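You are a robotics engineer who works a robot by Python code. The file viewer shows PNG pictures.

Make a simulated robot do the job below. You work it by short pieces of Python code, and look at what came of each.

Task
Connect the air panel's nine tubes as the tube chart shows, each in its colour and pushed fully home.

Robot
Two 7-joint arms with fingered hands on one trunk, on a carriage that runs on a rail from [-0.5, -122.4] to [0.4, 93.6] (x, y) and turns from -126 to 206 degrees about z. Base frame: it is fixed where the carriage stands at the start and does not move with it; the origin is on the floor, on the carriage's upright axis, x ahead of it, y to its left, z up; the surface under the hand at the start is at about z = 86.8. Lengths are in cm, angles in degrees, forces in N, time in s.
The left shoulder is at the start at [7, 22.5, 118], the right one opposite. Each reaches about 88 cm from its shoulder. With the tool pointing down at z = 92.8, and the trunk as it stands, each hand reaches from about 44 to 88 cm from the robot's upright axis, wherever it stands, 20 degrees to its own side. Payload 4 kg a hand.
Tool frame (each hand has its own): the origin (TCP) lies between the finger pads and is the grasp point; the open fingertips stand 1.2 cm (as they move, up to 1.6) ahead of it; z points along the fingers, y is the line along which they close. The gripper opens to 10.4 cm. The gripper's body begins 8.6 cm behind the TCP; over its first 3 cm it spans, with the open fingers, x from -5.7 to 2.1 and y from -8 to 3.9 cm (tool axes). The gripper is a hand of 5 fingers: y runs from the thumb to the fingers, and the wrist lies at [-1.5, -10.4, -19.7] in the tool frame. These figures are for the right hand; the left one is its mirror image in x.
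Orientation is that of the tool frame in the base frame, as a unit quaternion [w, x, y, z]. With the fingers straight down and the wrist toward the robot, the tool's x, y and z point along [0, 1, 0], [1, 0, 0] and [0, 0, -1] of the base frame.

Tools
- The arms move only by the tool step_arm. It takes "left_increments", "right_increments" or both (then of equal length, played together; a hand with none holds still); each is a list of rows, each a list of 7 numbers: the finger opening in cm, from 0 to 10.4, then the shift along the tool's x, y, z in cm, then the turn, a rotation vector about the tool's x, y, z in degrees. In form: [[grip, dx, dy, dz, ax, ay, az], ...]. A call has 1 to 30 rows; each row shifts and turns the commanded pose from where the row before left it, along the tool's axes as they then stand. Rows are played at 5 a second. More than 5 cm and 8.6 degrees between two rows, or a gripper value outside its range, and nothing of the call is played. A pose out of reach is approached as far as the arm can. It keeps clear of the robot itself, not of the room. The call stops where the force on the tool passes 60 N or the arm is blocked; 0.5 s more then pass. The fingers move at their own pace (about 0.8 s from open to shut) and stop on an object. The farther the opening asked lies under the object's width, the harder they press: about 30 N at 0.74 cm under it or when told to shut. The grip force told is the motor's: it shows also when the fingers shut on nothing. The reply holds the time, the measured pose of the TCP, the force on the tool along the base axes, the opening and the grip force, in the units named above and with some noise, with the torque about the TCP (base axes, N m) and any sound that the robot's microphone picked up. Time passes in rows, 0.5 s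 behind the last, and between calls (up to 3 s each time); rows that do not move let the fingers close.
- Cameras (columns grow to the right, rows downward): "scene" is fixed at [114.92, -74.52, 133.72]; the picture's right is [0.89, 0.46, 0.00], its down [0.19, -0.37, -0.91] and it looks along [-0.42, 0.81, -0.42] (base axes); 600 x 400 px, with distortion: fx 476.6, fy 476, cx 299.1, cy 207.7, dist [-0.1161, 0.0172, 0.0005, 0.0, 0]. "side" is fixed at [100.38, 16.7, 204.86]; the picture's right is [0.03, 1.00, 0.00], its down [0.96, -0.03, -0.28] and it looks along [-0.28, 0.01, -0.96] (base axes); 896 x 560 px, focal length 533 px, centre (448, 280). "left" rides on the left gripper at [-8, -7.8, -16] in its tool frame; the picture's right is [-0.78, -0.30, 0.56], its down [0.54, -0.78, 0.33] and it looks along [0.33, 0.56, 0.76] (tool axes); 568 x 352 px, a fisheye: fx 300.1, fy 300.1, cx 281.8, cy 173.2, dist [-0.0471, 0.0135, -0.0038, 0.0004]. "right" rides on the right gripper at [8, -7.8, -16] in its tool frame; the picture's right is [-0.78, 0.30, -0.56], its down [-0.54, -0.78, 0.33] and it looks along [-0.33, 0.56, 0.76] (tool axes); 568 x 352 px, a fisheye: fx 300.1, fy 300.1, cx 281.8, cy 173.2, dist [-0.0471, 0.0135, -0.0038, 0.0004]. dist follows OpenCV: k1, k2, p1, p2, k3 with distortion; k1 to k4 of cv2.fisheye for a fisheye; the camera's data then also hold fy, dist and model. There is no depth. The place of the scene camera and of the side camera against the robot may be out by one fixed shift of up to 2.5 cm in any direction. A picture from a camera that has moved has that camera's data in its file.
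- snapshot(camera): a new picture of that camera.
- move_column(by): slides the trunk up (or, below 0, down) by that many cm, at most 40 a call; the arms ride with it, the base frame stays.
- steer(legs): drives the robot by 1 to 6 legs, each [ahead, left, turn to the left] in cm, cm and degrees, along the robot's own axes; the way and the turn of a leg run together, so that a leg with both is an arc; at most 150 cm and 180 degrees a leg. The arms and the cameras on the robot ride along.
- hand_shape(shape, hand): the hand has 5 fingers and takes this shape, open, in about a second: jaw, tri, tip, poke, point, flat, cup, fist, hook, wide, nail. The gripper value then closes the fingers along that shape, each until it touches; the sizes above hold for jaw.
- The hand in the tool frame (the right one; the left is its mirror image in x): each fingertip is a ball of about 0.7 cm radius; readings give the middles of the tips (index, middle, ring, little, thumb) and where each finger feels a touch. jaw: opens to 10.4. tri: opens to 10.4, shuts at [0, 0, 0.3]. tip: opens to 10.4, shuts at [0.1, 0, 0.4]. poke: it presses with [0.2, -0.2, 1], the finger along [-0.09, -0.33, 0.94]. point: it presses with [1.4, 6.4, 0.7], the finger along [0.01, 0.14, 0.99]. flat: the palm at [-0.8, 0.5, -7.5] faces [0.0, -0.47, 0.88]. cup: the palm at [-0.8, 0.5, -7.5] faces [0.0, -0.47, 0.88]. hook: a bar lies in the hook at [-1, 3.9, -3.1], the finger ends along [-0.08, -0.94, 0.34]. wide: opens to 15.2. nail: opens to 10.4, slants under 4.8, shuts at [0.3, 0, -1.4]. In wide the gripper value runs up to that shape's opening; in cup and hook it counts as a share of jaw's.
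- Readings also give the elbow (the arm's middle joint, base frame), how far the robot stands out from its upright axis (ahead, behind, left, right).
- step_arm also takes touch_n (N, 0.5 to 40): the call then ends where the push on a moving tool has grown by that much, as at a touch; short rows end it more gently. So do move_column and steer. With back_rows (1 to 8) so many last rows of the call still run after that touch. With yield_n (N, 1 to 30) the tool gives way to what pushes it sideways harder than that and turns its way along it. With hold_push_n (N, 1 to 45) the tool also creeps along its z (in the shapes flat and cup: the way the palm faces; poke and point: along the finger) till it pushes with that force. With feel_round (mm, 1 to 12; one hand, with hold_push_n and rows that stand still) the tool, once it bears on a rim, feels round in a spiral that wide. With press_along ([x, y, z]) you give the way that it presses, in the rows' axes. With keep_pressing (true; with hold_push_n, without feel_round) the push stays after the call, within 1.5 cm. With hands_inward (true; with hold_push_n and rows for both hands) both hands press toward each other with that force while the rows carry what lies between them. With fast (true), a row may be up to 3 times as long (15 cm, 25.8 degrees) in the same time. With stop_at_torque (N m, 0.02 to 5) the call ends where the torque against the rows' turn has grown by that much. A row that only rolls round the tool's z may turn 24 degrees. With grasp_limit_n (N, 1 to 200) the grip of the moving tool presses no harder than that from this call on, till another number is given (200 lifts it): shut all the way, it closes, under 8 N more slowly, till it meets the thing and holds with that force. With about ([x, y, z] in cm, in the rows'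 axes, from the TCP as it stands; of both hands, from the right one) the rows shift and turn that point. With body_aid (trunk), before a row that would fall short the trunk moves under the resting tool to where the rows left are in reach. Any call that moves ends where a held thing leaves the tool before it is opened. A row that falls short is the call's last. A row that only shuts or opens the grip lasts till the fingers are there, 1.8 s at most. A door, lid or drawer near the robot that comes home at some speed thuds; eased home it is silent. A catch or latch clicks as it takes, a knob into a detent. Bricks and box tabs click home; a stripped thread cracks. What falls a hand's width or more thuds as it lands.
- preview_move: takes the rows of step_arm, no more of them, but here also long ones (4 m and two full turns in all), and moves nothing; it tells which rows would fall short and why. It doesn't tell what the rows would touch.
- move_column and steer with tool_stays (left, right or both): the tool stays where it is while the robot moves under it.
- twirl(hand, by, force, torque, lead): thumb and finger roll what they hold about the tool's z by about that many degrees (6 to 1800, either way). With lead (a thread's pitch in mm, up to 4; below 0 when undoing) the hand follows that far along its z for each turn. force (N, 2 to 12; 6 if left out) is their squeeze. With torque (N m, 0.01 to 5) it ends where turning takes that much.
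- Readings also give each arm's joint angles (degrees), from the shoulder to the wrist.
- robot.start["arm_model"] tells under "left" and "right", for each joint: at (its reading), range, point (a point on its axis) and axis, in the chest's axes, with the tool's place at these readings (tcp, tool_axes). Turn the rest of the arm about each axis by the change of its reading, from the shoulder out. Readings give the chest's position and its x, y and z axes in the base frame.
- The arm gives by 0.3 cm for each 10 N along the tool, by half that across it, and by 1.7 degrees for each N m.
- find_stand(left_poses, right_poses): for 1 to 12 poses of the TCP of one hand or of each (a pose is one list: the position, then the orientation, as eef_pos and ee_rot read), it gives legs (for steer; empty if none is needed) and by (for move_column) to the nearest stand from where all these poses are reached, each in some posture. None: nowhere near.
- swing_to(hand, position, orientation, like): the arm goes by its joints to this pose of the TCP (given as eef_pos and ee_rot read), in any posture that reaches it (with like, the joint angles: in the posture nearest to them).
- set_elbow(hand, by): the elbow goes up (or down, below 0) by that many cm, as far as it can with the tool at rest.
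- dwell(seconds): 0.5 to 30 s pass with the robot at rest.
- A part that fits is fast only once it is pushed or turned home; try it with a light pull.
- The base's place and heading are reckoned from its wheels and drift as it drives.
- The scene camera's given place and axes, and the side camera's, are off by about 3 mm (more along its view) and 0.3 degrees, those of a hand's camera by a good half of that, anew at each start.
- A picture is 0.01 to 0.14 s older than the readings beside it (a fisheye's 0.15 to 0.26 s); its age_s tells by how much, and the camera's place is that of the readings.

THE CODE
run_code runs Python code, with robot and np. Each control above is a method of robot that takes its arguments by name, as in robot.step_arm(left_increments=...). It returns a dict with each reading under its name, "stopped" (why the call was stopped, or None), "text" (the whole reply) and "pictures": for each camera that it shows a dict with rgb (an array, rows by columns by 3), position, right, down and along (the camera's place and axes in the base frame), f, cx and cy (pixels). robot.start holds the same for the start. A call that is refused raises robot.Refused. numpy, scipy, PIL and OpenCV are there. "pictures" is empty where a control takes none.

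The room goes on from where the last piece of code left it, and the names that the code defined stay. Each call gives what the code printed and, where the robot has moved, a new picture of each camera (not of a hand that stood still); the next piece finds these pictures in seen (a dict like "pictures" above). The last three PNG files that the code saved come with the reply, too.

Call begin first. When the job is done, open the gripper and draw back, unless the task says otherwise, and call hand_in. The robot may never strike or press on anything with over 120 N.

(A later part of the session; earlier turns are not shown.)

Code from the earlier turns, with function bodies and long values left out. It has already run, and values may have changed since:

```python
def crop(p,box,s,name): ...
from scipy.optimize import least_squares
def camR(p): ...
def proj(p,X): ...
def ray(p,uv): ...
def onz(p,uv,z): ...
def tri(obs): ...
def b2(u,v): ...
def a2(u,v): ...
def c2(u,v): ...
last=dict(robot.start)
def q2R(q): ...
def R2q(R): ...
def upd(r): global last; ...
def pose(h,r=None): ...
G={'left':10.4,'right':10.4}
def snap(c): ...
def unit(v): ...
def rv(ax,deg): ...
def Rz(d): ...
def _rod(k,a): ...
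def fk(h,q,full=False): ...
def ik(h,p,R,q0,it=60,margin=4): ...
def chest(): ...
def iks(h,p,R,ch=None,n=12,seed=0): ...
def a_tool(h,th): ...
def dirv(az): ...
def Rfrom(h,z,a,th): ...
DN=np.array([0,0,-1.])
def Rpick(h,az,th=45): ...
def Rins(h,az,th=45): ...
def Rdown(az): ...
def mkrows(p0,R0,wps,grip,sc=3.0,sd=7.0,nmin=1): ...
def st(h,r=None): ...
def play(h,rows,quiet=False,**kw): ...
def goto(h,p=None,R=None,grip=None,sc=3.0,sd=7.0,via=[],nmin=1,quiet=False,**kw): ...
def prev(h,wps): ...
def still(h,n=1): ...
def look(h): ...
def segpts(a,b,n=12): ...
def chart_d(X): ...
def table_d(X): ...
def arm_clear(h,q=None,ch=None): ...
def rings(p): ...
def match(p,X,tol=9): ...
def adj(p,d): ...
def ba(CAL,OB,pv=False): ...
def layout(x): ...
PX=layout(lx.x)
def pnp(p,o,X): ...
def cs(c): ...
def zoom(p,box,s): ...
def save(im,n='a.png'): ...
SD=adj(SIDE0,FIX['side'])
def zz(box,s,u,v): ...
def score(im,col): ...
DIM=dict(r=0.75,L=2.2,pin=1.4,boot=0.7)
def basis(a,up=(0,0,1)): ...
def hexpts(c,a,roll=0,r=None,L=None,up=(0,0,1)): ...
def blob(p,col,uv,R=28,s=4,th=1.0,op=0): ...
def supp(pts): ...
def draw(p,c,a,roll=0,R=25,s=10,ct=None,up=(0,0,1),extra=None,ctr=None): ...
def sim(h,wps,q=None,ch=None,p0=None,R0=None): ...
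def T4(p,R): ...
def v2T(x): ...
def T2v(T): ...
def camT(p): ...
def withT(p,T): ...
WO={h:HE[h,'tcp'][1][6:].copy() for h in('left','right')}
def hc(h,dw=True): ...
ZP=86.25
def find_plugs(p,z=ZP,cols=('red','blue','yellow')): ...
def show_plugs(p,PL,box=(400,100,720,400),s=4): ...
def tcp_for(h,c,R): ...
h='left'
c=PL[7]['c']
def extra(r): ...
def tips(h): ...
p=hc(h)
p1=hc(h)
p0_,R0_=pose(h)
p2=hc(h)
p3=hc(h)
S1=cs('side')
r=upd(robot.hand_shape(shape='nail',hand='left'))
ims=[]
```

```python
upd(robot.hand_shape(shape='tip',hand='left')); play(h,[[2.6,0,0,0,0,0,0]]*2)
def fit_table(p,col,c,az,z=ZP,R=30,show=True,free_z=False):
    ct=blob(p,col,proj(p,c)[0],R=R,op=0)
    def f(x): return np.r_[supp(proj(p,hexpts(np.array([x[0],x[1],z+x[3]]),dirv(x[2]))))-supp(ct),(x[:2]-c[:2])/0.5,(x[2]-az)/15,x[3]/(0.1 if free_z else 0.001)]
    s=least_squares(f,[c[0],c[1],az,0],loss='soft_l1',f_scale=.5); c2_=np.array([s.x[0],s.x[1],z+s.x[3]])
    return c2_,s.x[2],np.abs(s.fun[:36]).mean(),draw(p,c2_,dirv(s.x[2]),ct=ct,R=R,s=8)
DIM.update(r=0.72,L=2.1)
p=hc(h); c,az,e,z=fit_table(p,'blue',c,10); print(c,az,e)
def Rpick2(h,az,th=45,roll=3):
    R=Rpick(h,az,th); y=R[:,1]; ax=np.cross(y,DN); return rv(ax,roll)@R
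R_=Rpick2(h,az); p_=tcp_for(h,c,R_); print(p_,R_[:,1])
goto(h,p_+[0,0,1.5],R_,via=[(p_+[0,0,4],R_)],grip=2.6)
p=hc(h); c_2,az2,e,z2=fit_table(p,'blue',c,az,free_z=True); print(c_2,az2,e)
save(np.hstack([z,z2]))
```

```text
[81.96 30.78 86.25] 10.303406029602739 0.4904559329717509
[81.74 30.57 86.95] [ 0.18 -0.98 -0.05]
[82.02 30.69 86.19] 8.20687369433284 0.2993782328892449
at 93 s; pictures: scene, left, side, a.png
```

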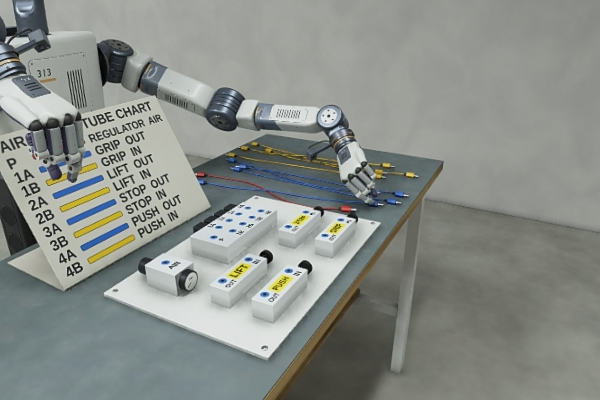

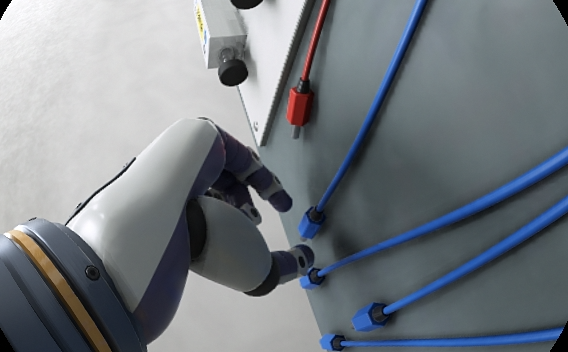

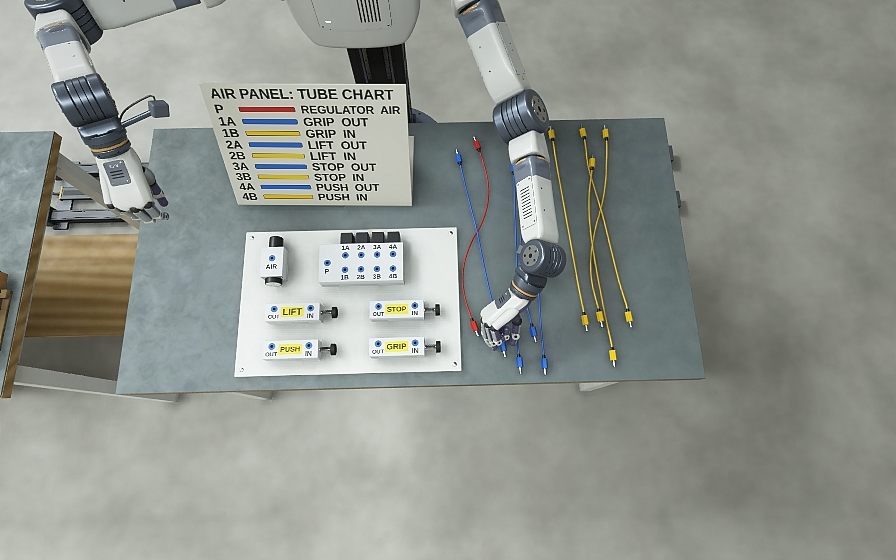

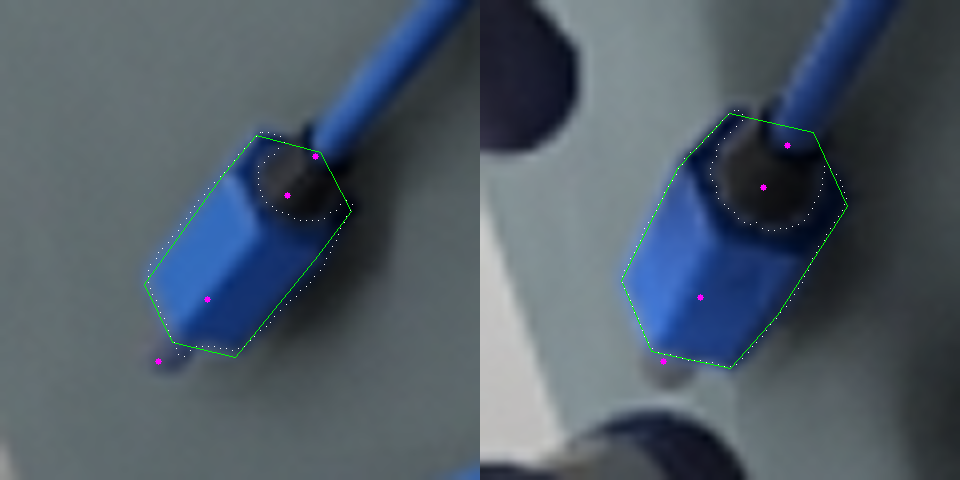

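```python
def fs(h): return f"  p={pose(h)[0]} F={last.get(h+'_mean force') or last[h+'_ft_force']} w={last[h+'_grip_width']} gf={last[h+'_gripper_force']} tips={last[h+'_fingertips'][0]},{last[h+'_fingertips'][4]}"
def play(h,rows,quiet=False,**kw):
    for i in range(0,len(rows),30):
        last.pop(h+'_mean force',None); last.pop(h+'_touch',None)
        r=upd(robot.step_arm(**{h+'_increments':rows[i:i+30]},**kw))
        G[h]=rows[i:i+30][-1][0]
        ex=extra(r)
        if ex and not quiet: print('  >>',ex)
        if r['stopped'] or 'out of reach' in r['text']: break
    return r
Z=lambda g,n=1:[[float(g),0,0,0,0,0,0]]*n
dn=lambda h:[float(v) for v in pose(h)[1].T@DN]
R_=Rpick2(h,9.5); p_=tcp_for(h,[82.0,30.72,ZP],R_)
goto(h,p_+[0,0,0.35],R_,grip=2.2,sc=0.5); print(fs(h))
play(h,Z(2.2,6),hold_push_n=4,press_along=dn(h)); print(fs(h))
play(h,Z(0,6),hold_push_n=4,press_along=dn(h),grasp_limit_n=8); print(fs(h))
p1=hc(h)
goto(h,pose(h)[0]+[0,0,2.4],sc=0.6); print(fs(h))
p2=hc(h); still(h,5); print(fs(h)); p3=hc(h)
save(np.hstack([zoom(q,(245,180,335,280),6) for q in(p1,p2,p3)]))
```

```text
p=[81.69 30.62 87.26] F=[-0.2, 0.2, 0.6] w=2.18 gf=0.1 tips=[-0.01, 2.01, 0.4],[0.02, -1.94, 0.29]
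  >> ['left_touch: [[-0.34, 2.01, 1.19], -, -, -, -]']
  p=[81.73 30.48 87.07] F=[-0.12, 0.03, 2.63] w=2.24 gf=0.2 tips=[-0.03, 1.82, 0.37],[0.07, -1.92, 0.36]
  >> ['left_touch: [[-0.21, 0.81, 0.67], -, -, -, [-0.24, -0.7, 0.51]]']
  p=[81.78 30.44 87.18] F=[-0.02, -0.72, 4.35] w=0.55 gf=7.7 tips=[-0.16, 1.06, 0.48],[-0.01, -1.2, 0.41]
  >> ['stopped in row 4 (left hand): the held thing left the tool; the commanded pose is now the measured one']
  goto off 0.84 0.4 left p=[81.7  30.6  88.76] F=[0.2, -0.7, -0.1] w=0.0 gf=4.2 q=[61.3, 24.1, -31.2, 37.1, 77.0, -52.6, -112.6] stop=stopped in row 4 (left hand): the held thing left the tool; the commanded pose is now the measured one
  p=[81.7  30.6  88.76] F=[0.2, -0.7, -0.1] w=0.0 gf=4.2 tips=[-0.25, 0.36, 0.46],[0.05, -0.7, 0.31]
  p=[81.68 30.58 88.75] F=[0.05, -0.19, -0.05] w=0.0 gf=7.8 tips=[-0.25, 0.36, 0.46],[0.09, -0.77, 0.27]
at 102 s; pictures: scene, left, side, a.png
```

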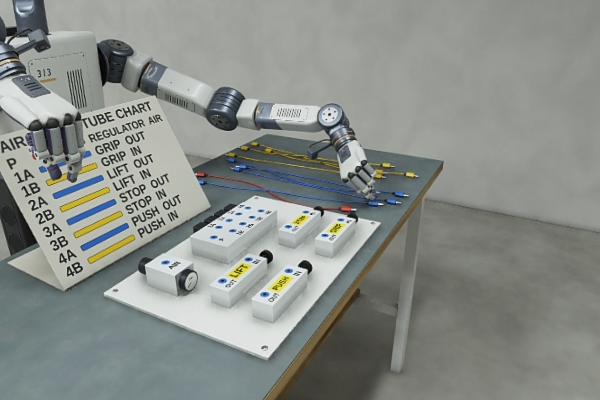

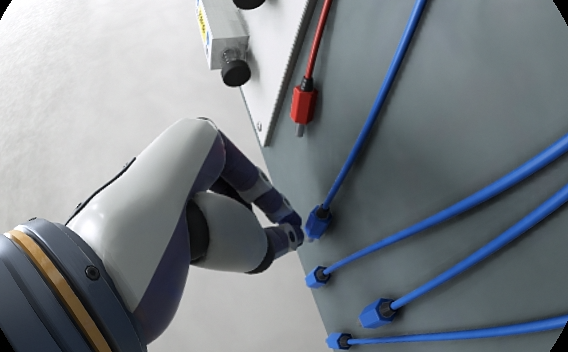

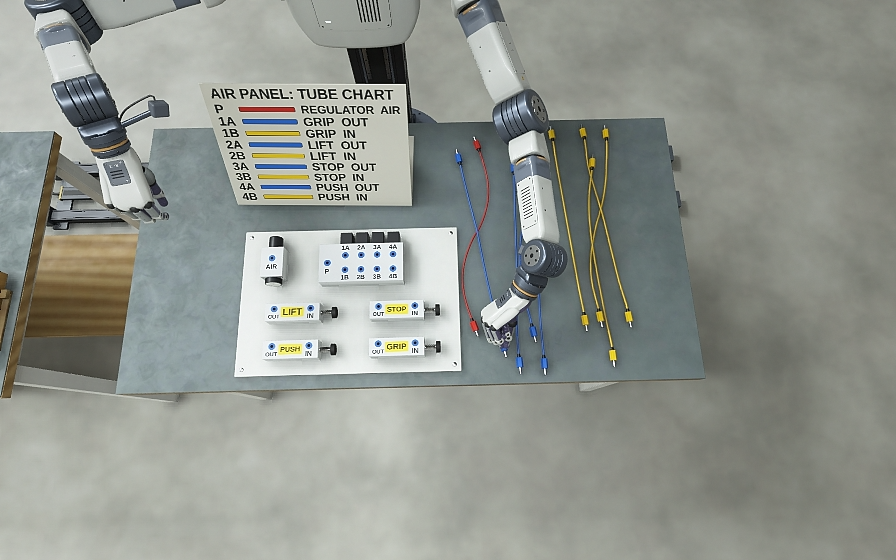

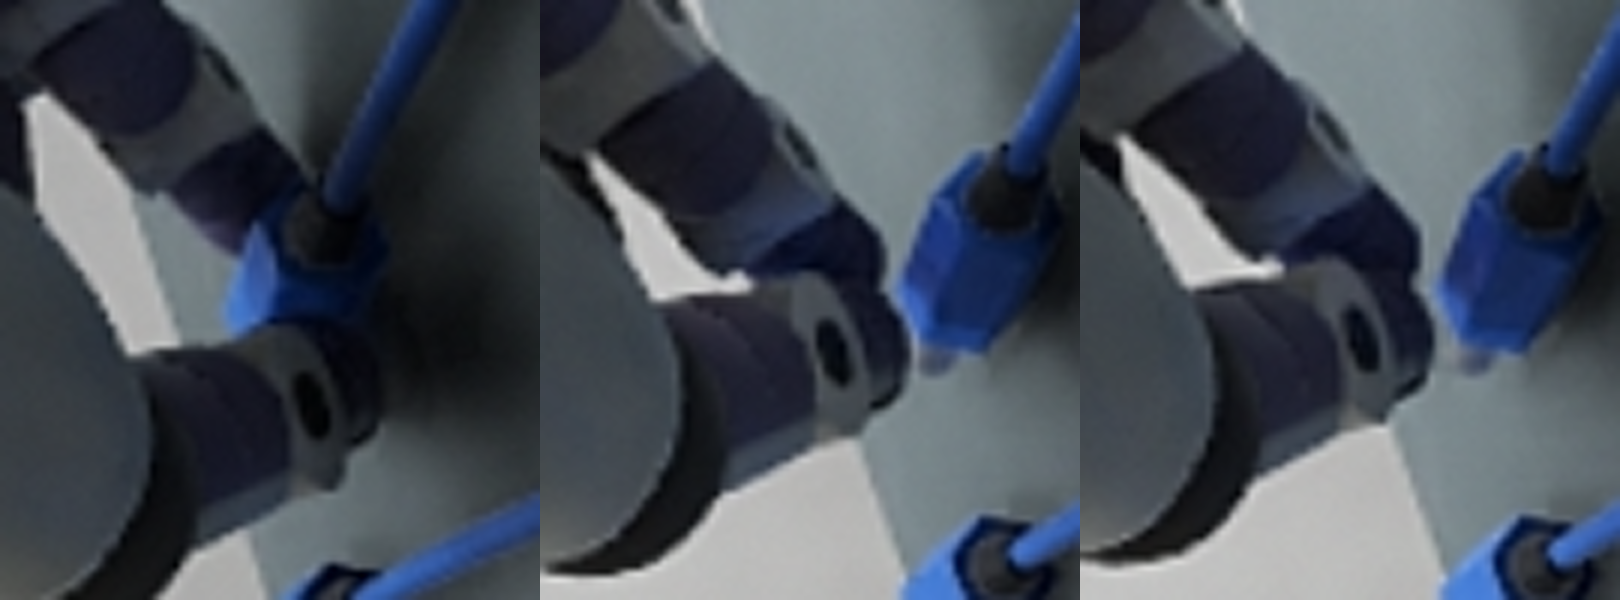

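```python
play(h,Z(3,1)); goto(h,pose(h)[0]+[-1,0,4])
upd(robot.hand_shape(shape='nail',hand='left')); play(h,Z(2.5,2)); print(fs(h))
p=hc(h); c,az,e,z=fit_table(p,'blue',np.array([82,30.7,ZP]),10); print(c,az,e)
NT={'left':np.array([-0.3,0,-1.45]),'right':np.array([0.3,0,-1.45])}
def tcp_n(h,c,R): return np.array(c,float)-WO[h]-R@NT[h]
R_=Rpick(h,az); p_=tcp_n(h,c,R_); print(p_,sim(h,[(p_,R_)]))
goto(h,p_+[0,0,1.2],R_,via=[(p_+[0,0,3],R_)]); print(fs(h))
r=goto(h,p_+[0,0,-0.5],R_,sc=0.15,touch_n=2,quiet=True); print(fs(h),last.get('left_touch'),r['stopped'])
p=hc(h); save(draw(p,c,dirv(az),R=60,s=8,extra=tips(h)))
```

```text
p=[80.64 30.44 92.79] F=[-0.06, 0.1, 0.16] w=2.55 gf=0.1 tips=[-0.29, 1.89, -1.35],[-0.33, -1.99, -1.58]
[81.86 30.79 86.25] 11.64157964262708 0.39123583074337975
[83.1  30.89 85.88] {'err': 0.001, 'lim': 17, 'chart': 13.1, 'table': 8.1, 'q': array([  66.,   18.,  -27.,   19.,   82.,  -49., -126.])}
  p=[83.19 30.94 87.18] F=[0.3, -0.4, -0.1] w=2.55 gf=0.0 tips=[-0.29, 1.89, -1.35],[-0.21, -2.0, -1.54]
  p=[83.13 30.96 86.05] F=[-0.2, -0.2, 1.4] w=2.48 gf=0.1 tips=[-0.33, 2.02, -1.29],[-0.16, -1.94, -1.52] [[-0.62, 1.6, -0.54], None, None, None, None] stopped in row 11 (left hand): the force on the tool changed by as much as was asked; the commanded pose now lies on the row's line, as far along as the tool got
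at 112 s; pictures: scene, left, side, a.png
```

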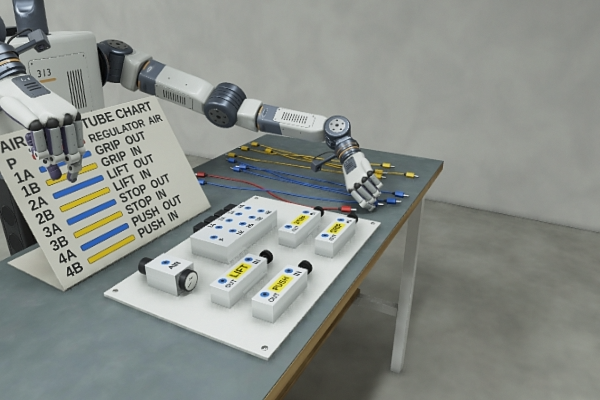

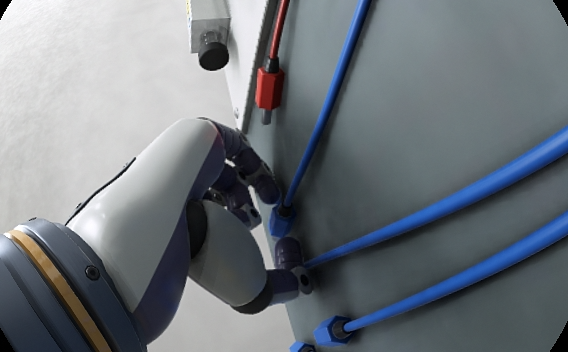

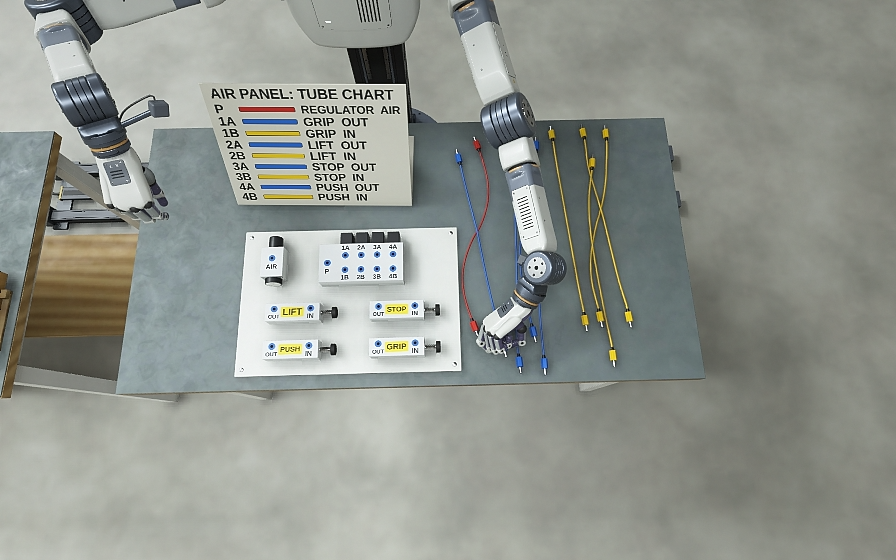

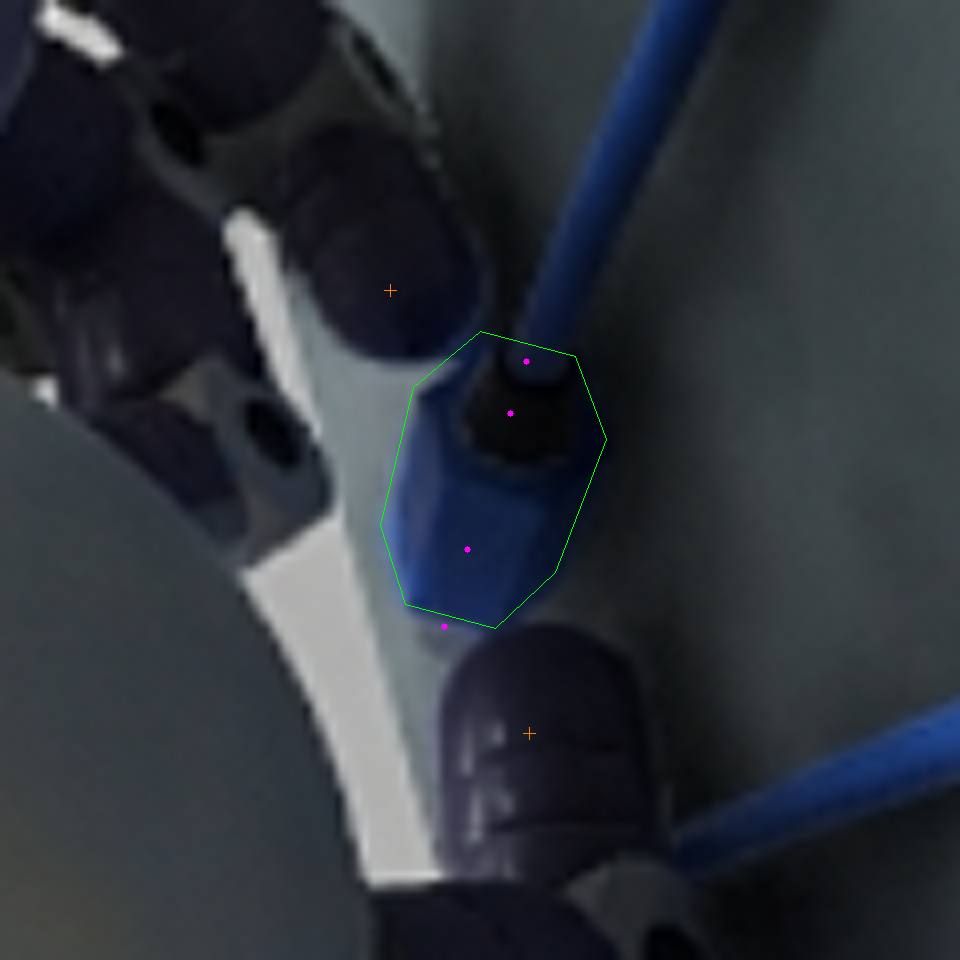

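```python
play(h,Z(2.5,5),hold_push_n=3,press_along=dn(h)); print(fs(h))
play(h,Z(0,6),hold_push_n=3,press_along=dn(h),grasp_limit_n=5); print(fs(h))
p1=hc(h)
goto(h,pose(h)[0]+[0,0,3.2],sc=0.8); print(fs(h))
p2=hc(h); still(h,5); print(fs(h)); p3=hc(h)
save(np.hstack([zoom(q,(235,170,325,280),6) for q in(p1,p2,p3)]))
```

```text
>> ['left_touch: [[-0.62, 1.55, -0.62], -, -, -, [-0.77, -1.62, -0.79]]']
  p=[83.13 30.93 86.01] F=[0.32, 0.22, 2.68] w=2.54 gf=0.1 tips=[-0.2, 1.98, -1.44],[-0.21, -2.12, -1.54]
  >> ['left_touch: [[-0.24, 0.46, -0.85], -, -, -, [-0.16, -1.02, -0.89]]']
  p=[83.02 31.2  86.21] F=[0.16, -0.03, 3.89] w=0.74 gf=5.3 tips=[-0.45, 0.92, -1.24],[-0.2, -1.53, -1.36]
  >> ['left_touch: [[-0.29, 0.46, -0.82], -, -, -, [-0.1, -1.0, -0.91]]']
  goto off 0.34 0.1 left p=[83.03 31.05 89.11] F=[-0.1, -0.6, -0.1] w=0.64 gf=3.3 q=[64.7, 21.0, -27.5, 28.0, 78.1, -51.9, -117.1] stop=None
  p=[83.03 31.05 89.11] F=[-0.1, -0.6, -0.1] w=0.64 gf=3.3 tips=[-0.45, 0.92, -1.24],[-0.3, -1.49, -1.35]
  >> ['left_touch: [[-0.38, 0.46, -0.98], -, -, -, [-0.19, -0.99, -0.79]]']
  p=[83.06 31.02 89.11] F=[-0.24, -0.05, -0.23] w=0.64 gf=3.3 tips=[-0.45, 0.92, -1.24],[-0.3, -1.49, -1.35]
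at 119 s; pictures: scene, left, side, a.png
```

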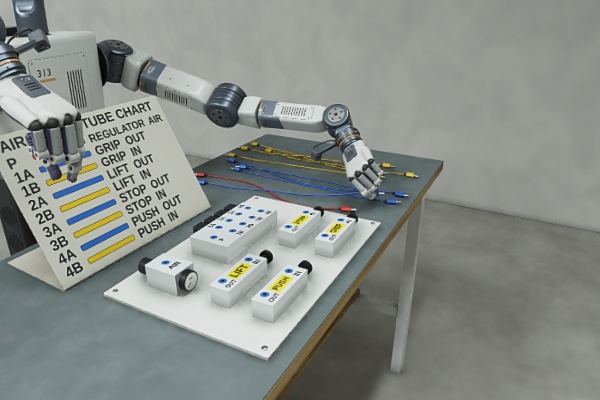

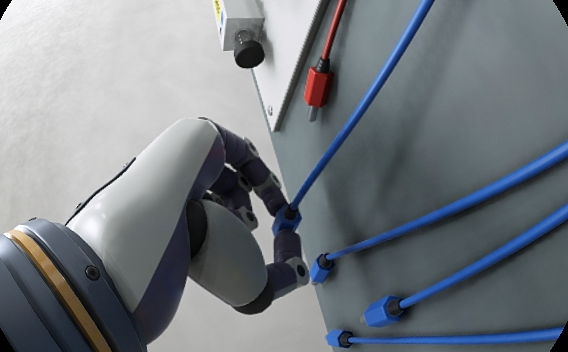

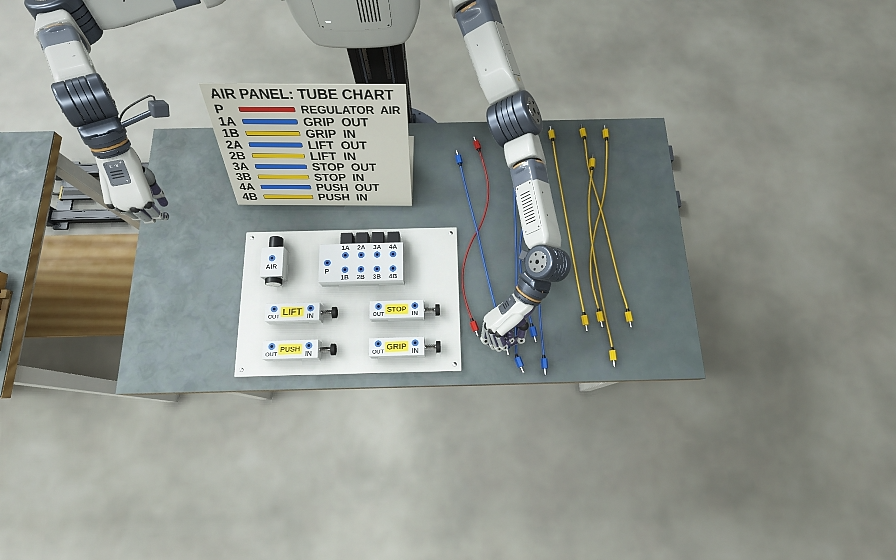

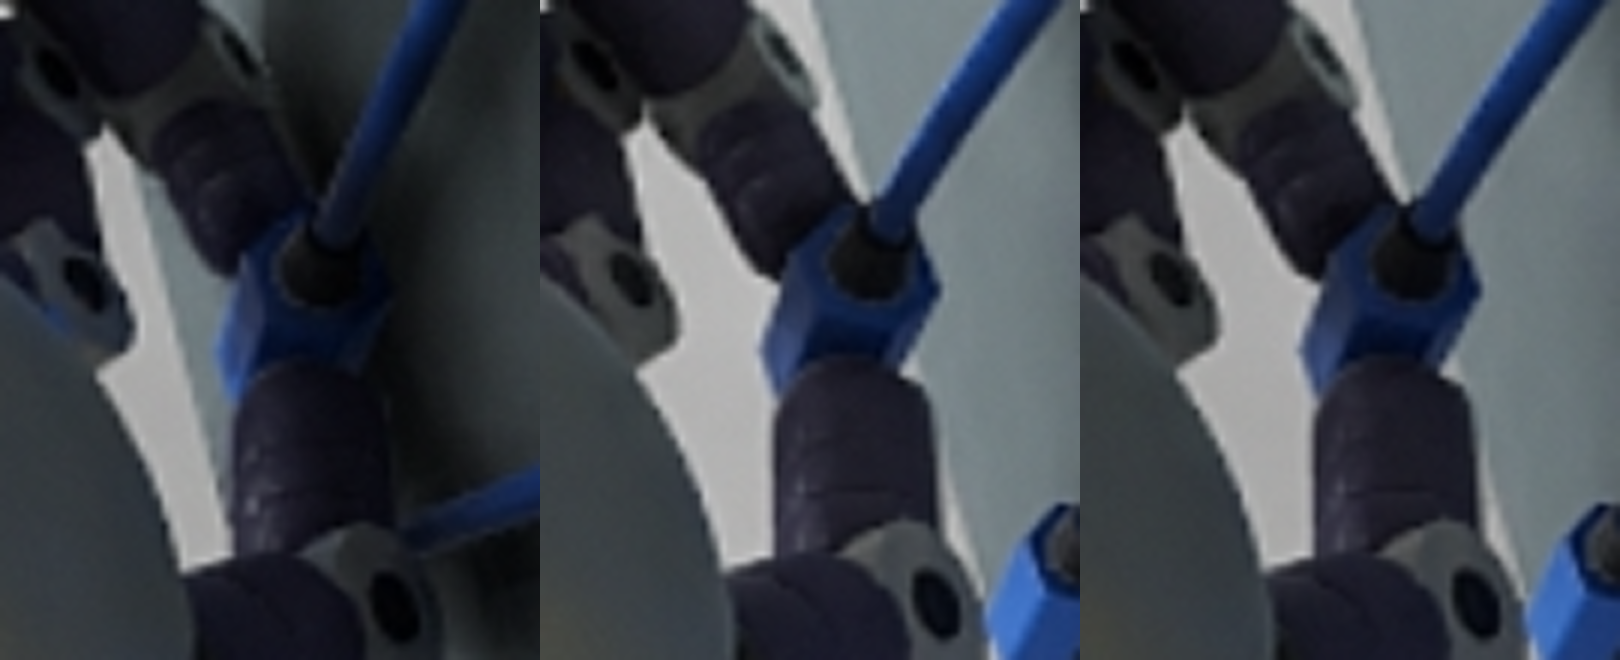

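```python
ims=[]
for f_ in(8,12,18):
    r=play(h,Z(0,5),grasp_limit_n=f_); print(f_,fs(h)); ims.append(zoom(hc(h),(235,170,325,280),6))
    if r['stopped']: break
save(np.hstack(ims))
```

```text
>> ['left_touch: [[-0.29, 0.49, -0.96], -, -, -, [-0.2, -1.01, -0.95]]']
8   p=[83.05 31.03 89.11] F=[0.12, -0.06, -0.06] w=0.62 gf=3.7 tips=[-0.45, 0.92, -1.24],[-0.3, -1.49, -1.35]
  >> ['left_touch: [[-0.19, 0.48, -0.75], -, -, -, [-0.24, -1.03, -0.83]]']
12   p=[83.05 31.03 89.11] F=[-0.19, 0.08, -0.2] w=0.61 gf=5.2 tips=[-0.45, 0.92, -1.24],[-0.3, -1.49, -1.35]
  >> ['left_touch: [[-0.17, 0.53, -0.69], -, -, -, [-0.15, -1.04, -0.68]]']
18   p=[83.05 31.03 89.11] F=[0.01, 0.02, 0.07] w=0.52 gf=8.2 tips=[-0.27, 0.84, -1.23],[-0.3, -1.49, -1.35]
at 124 s; pictures: scene, side, a.png
```

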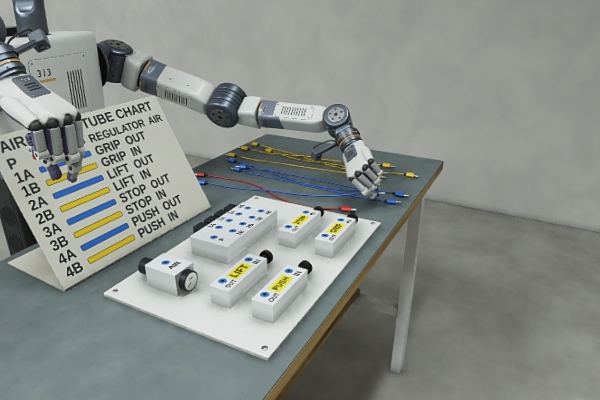

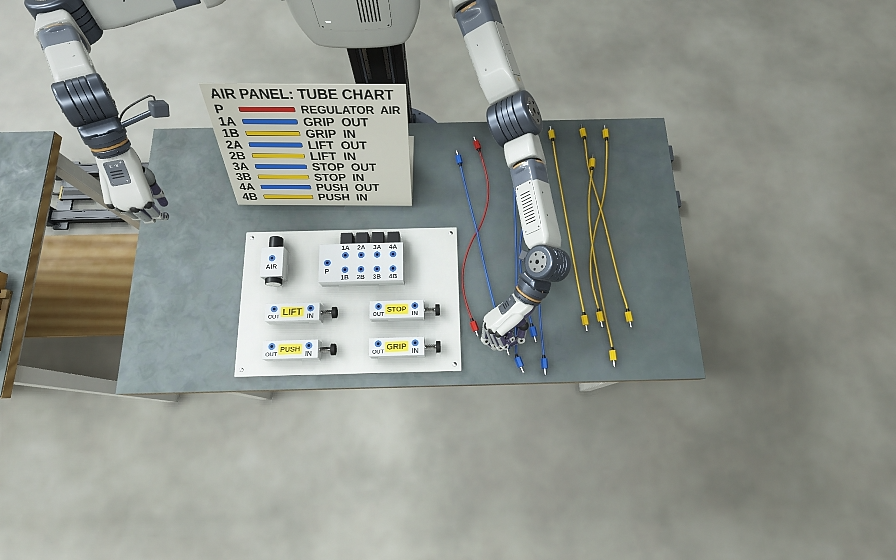

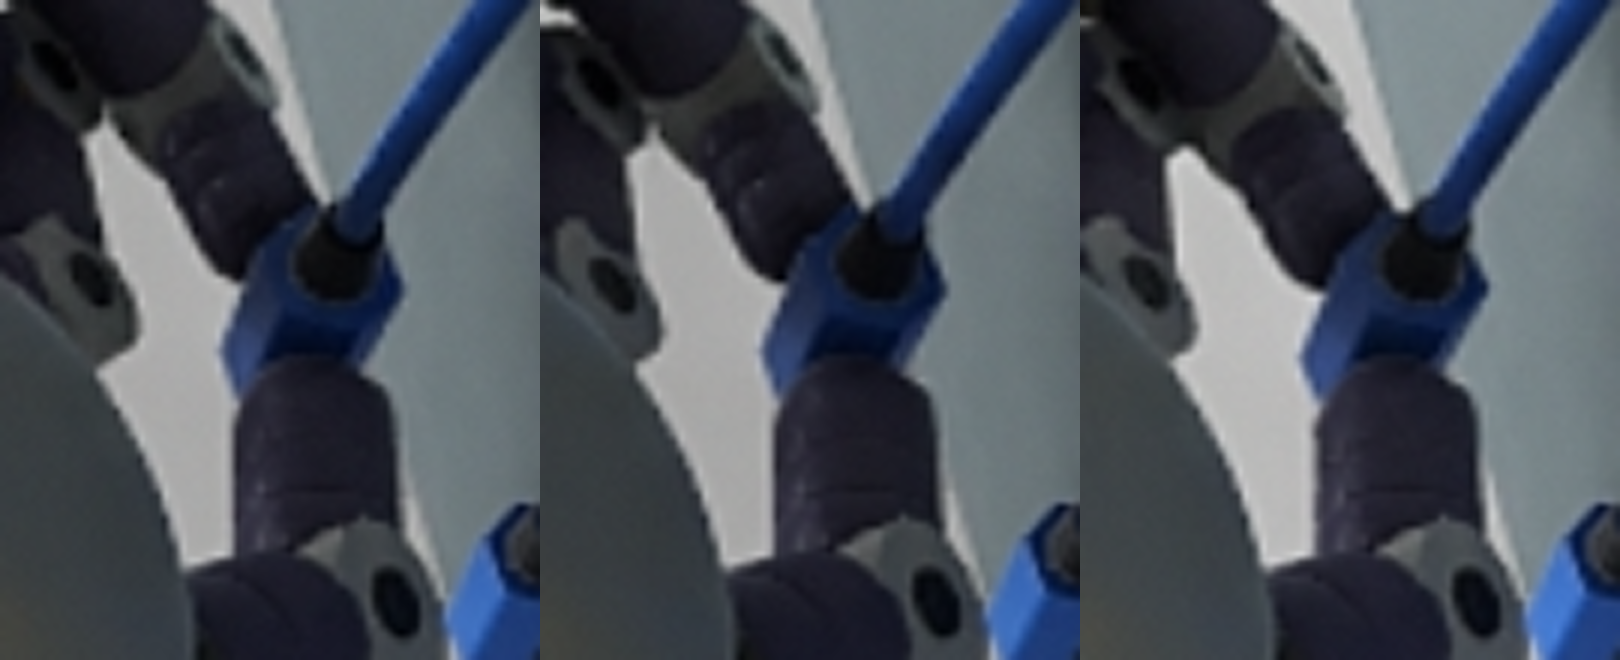

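```python
W=[([79,29,97],Rpick(h,5,50)),([74,24,102],Rdown(-75)),([72,20,100],Rins(h,-100))]
print(sim(h,W))
goto(h,*W[0],sc=2,sd=5); print(fs(h)); s1=cs('scene')
goto(h,*W[1],sc=2,sd=5); print(fs(h)); s2=cs('scene')
goto(h,*W[2],sc=2,sd=5); print(fs(h)); s3=cs('scene'); p=hc(h)
save(np.vstack([zoom(q,(180,60,450,230),4) for q in(s1,s2)]))
save(np.vstack([zoom(s3,(180,60,450,230),4),zoom(p,(200,120,380,290),6)]),'b.png')
```

```text
{'err': 0.229, 'lim': 2, 'chart': 11.0, 'table': 12.9, 'q': array([ 83.,  15., -27.,   4.,  83., -79., -20.])}
  >> ['left_touch: [[-0.11, 0.52, -0.69], -, -, -, [-0.04, -0.94, -0.72]]']
  p=[78.99 28.99 97.03] F=[0.6, 0.0, 1.2] w=0.51 gf=7.9 tips=[-0.27, 0.84, -1.23],[-0.3, -1.49, -1.35]
  >> ['left_touch: [[-0.04, 0.6, -0.59], -, -, -, [0.01, -0.97, -0.63]]', 'left hand out of reach, approached as far as the arm can: row 9 (row 9: the arm is stretched; short by 0.9 cm and 5.0 degrees)']
  goto off 1.03 4.6 left p=[ 74.52  24.47 101.24] F=[-0.3, 1.4, 0.5] w=0.48 gf=8.4 q=[89.4, 12.6, -35.2, 6.9, 72.3, -87.2, -85.3] stop=None
  p=[ 74.52  24.47 101.24] F=[-0.3, 1.4, 0.5] w=0.48 gf=8.4 tips=[-0.27, 0.84, -1.23],[-0.17, -1.48, -1.4]
  >> ['heard: thud', 'stopped in row 10 (left hand): the held thing left the tool; the commanded pose is now the measured one']
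  goto off 2.88 44.4 left p=[ 73.35  22.42 100.77] F=[0.2, 0.1, 0.5] w=0.0 gf=12.1 q=[75.4, 20.7, -28.1, 32.2, 77.2, -84.3, -42.2] stop=stopped in row 10 (left hand): the held thing left the tool; the commanded pose is now the measured one
  p=[ 73.35  22.42 100.77] F=[0.2, 0.1, 0.5] w=0.0 gf=12.1 tips=[-0.44, 0.07, -1.48],[-0.21, -0.89, -1.58]
at 131 s; pictures: scene, left, side, a.png, b.png
```

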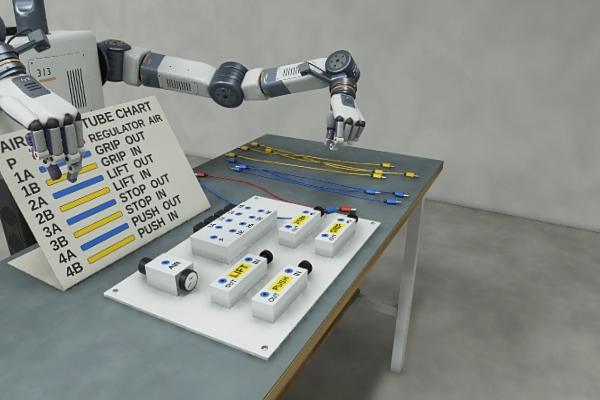

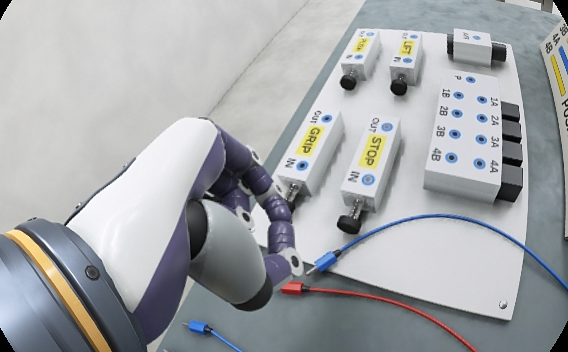

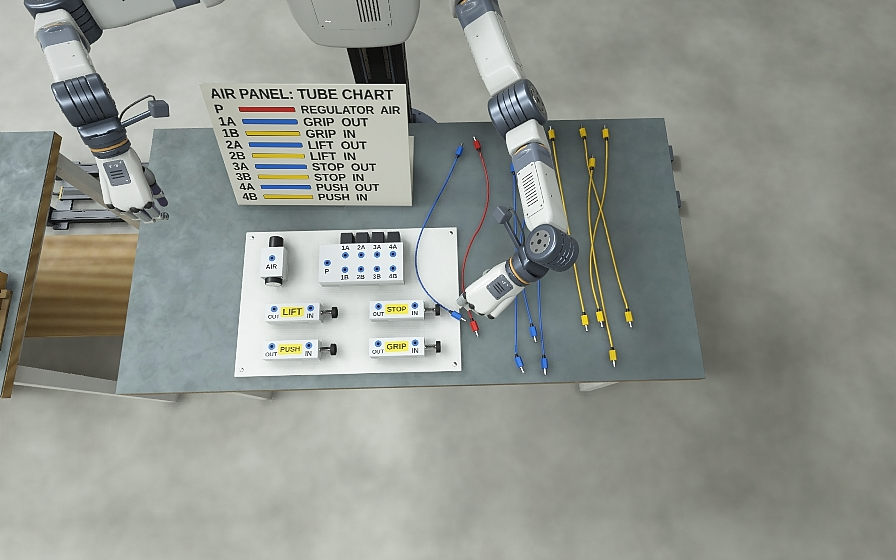

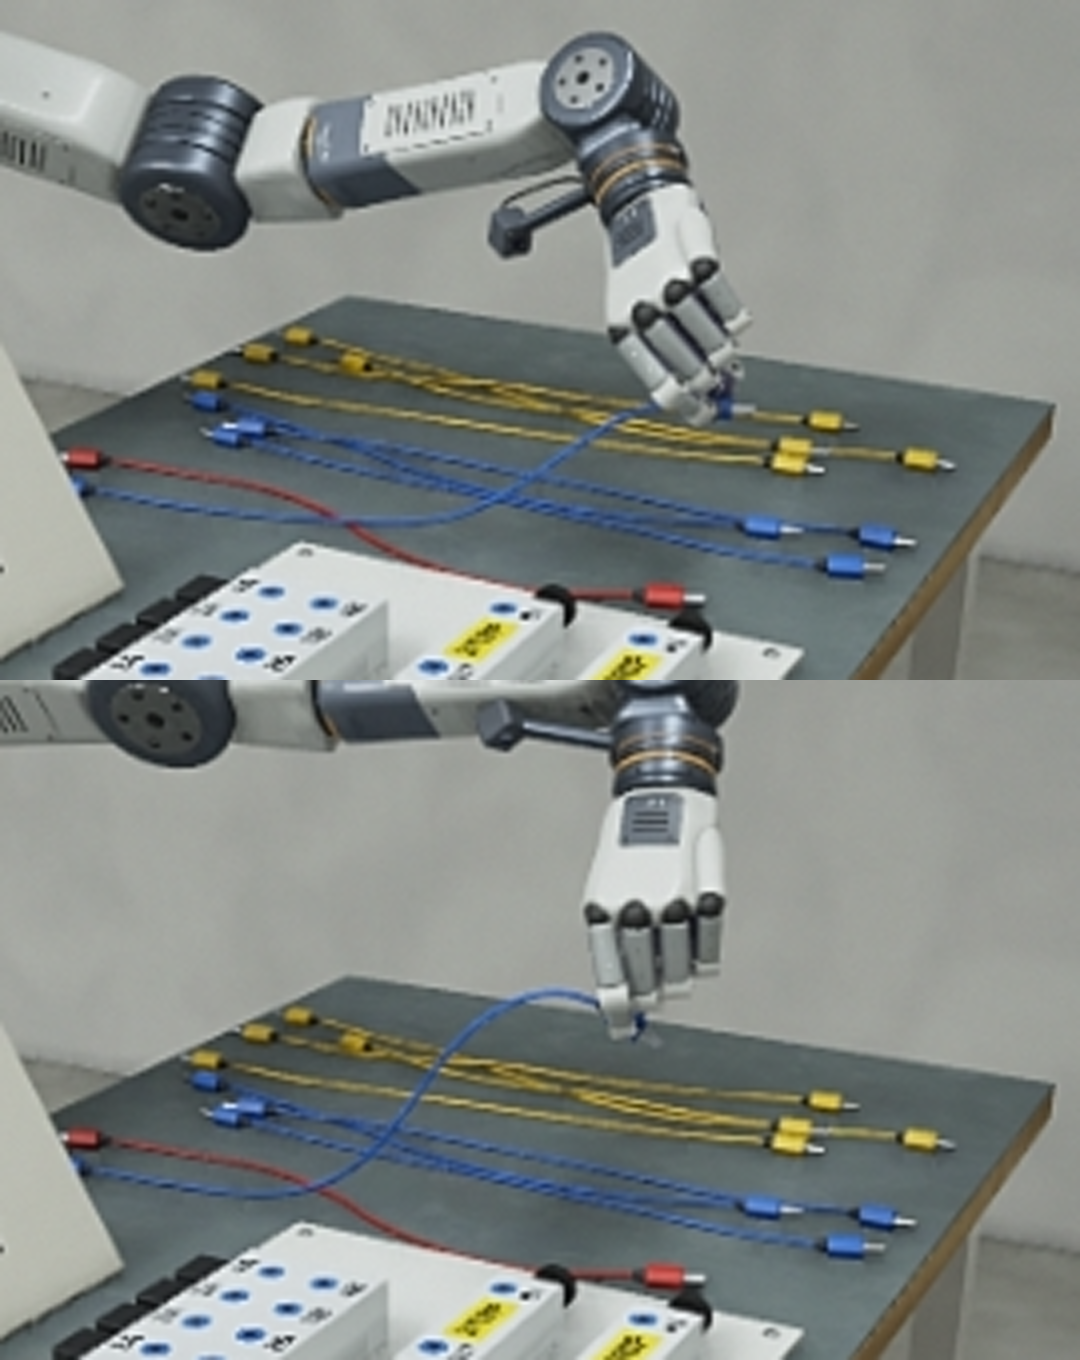

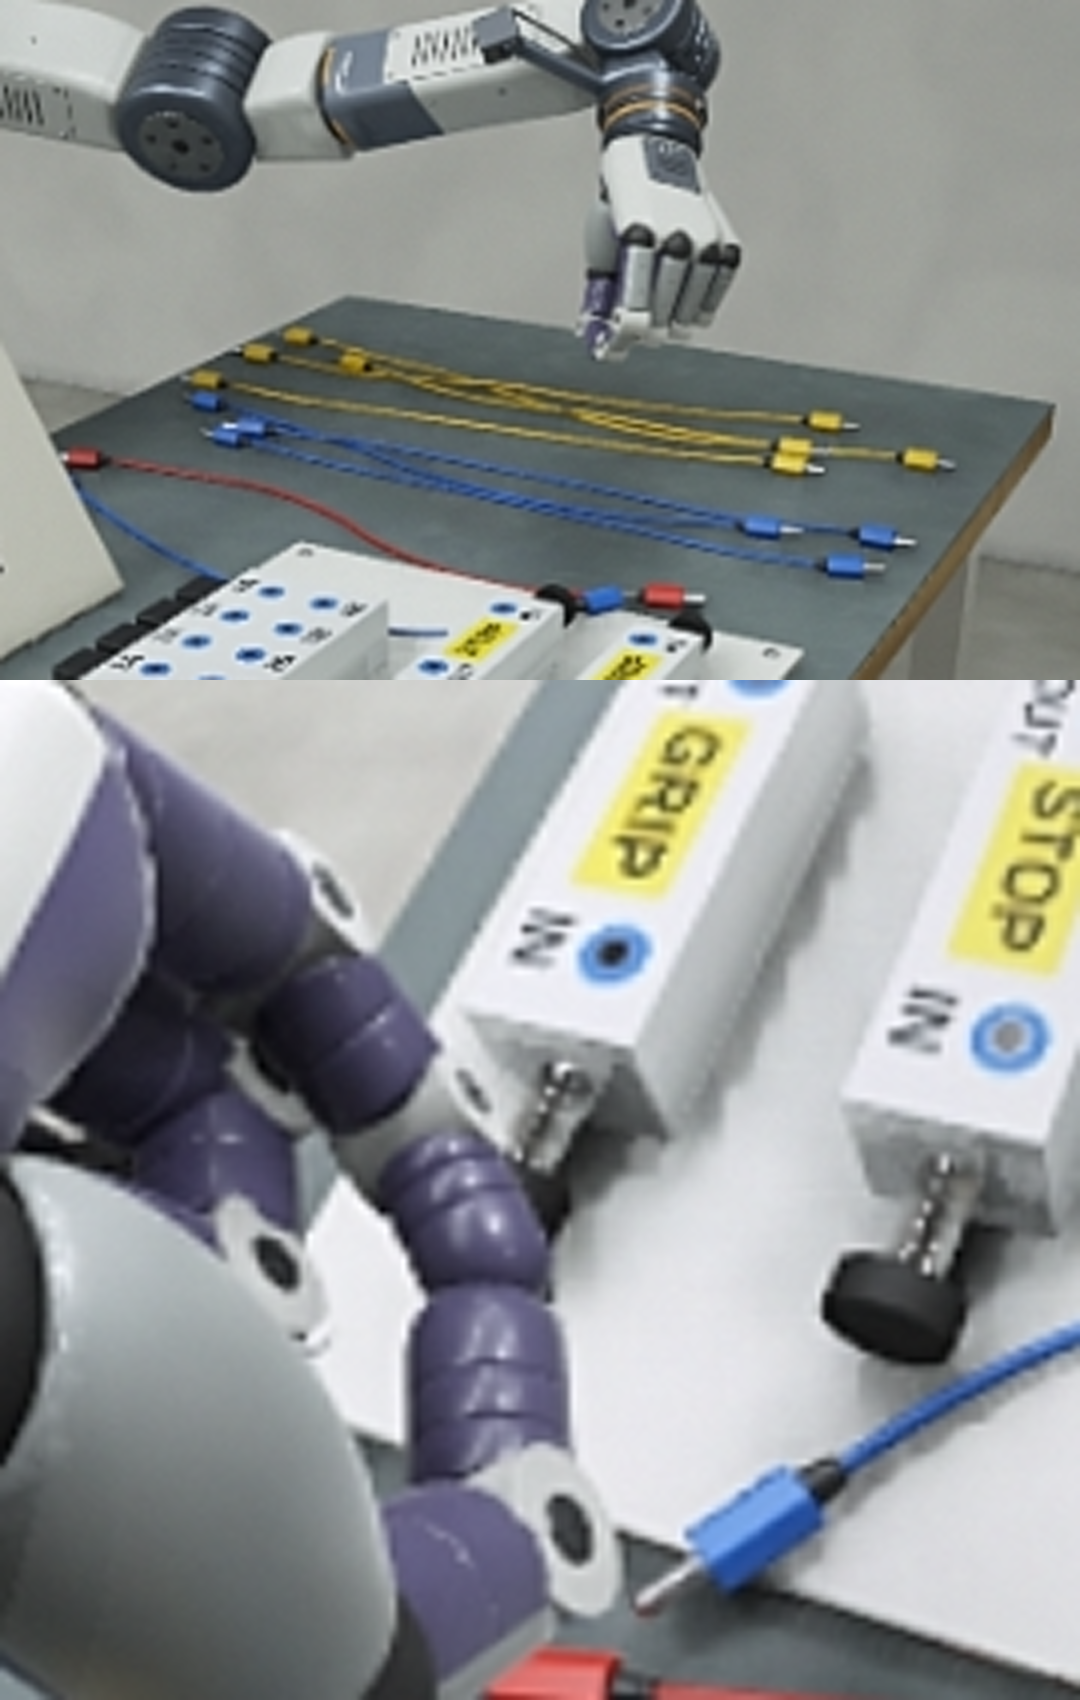

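```python
h='left'
play(h,Z(2.6,1)); 
goto(h,[70,27,100],Rpick(h,30,90)); p=hc(h); S1=cs('side')
o=match(p,PX); q,d,e=pnp(p,o,PX); print(len(o),e,q['position']-p['position'])
for d in find_plugs(S1,cols=('blue','red')): print(d)
save(np.hstack([zoom(S1,(400,270,520,370),6),zoom(p,(240,130,440,330),3)]))
```

```text
10 0.0583324460750111 [ 0.09 -0.02 -0.01]
{'col': 'blue', 'c': array([32.81, 22.75, 86.25]), 'az': 160, 'q': np.float64(1.5), 'A': 55}
{'col': 'blue', 'c': array([37.81, 35.98, 86.25]), 'az': -116, 'q': np.float64(1.5), 'A': 56}
{'col': 'blue', 'c': array([38.32, 38.32, 86.25]), 'az': -166, 'q': np.float64(1.4), 'A': 60}
{'col': 'blue', 'c': array([74.52, 20.57, 86.25]), 'az': 56, 'q': np.float64(1.4), 'A': 58}
{'col': 'blue', 'c': array([78.67, 37.72, 86.25]), 'az': 6, 'q': np.float64(1.3), 'A': 66}
{'col': 'blue', 'c': array([85.45, 34.05, 86.25]), 'az': 8, 'q': np.float64(1.5), 'A': 70}
{'col': 'blue', 'c': array([85.9 , 39.67, 86.25]), 'az': -2, 'q': np.float64(1.4), 'A': 70}
{'col': 'red', 'c': array([31.27, 27.2 , 86.25]), 'az': -162, 'q': np.float64(1.2), 'A': 48}
{'col': 'red', 'c': array([77.07, 24.46, 86.25]), 'az': 16, 'q': np.float64(1.4), 'A': 65}
at 133 s; pictures: scene, left, side, a.png
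```

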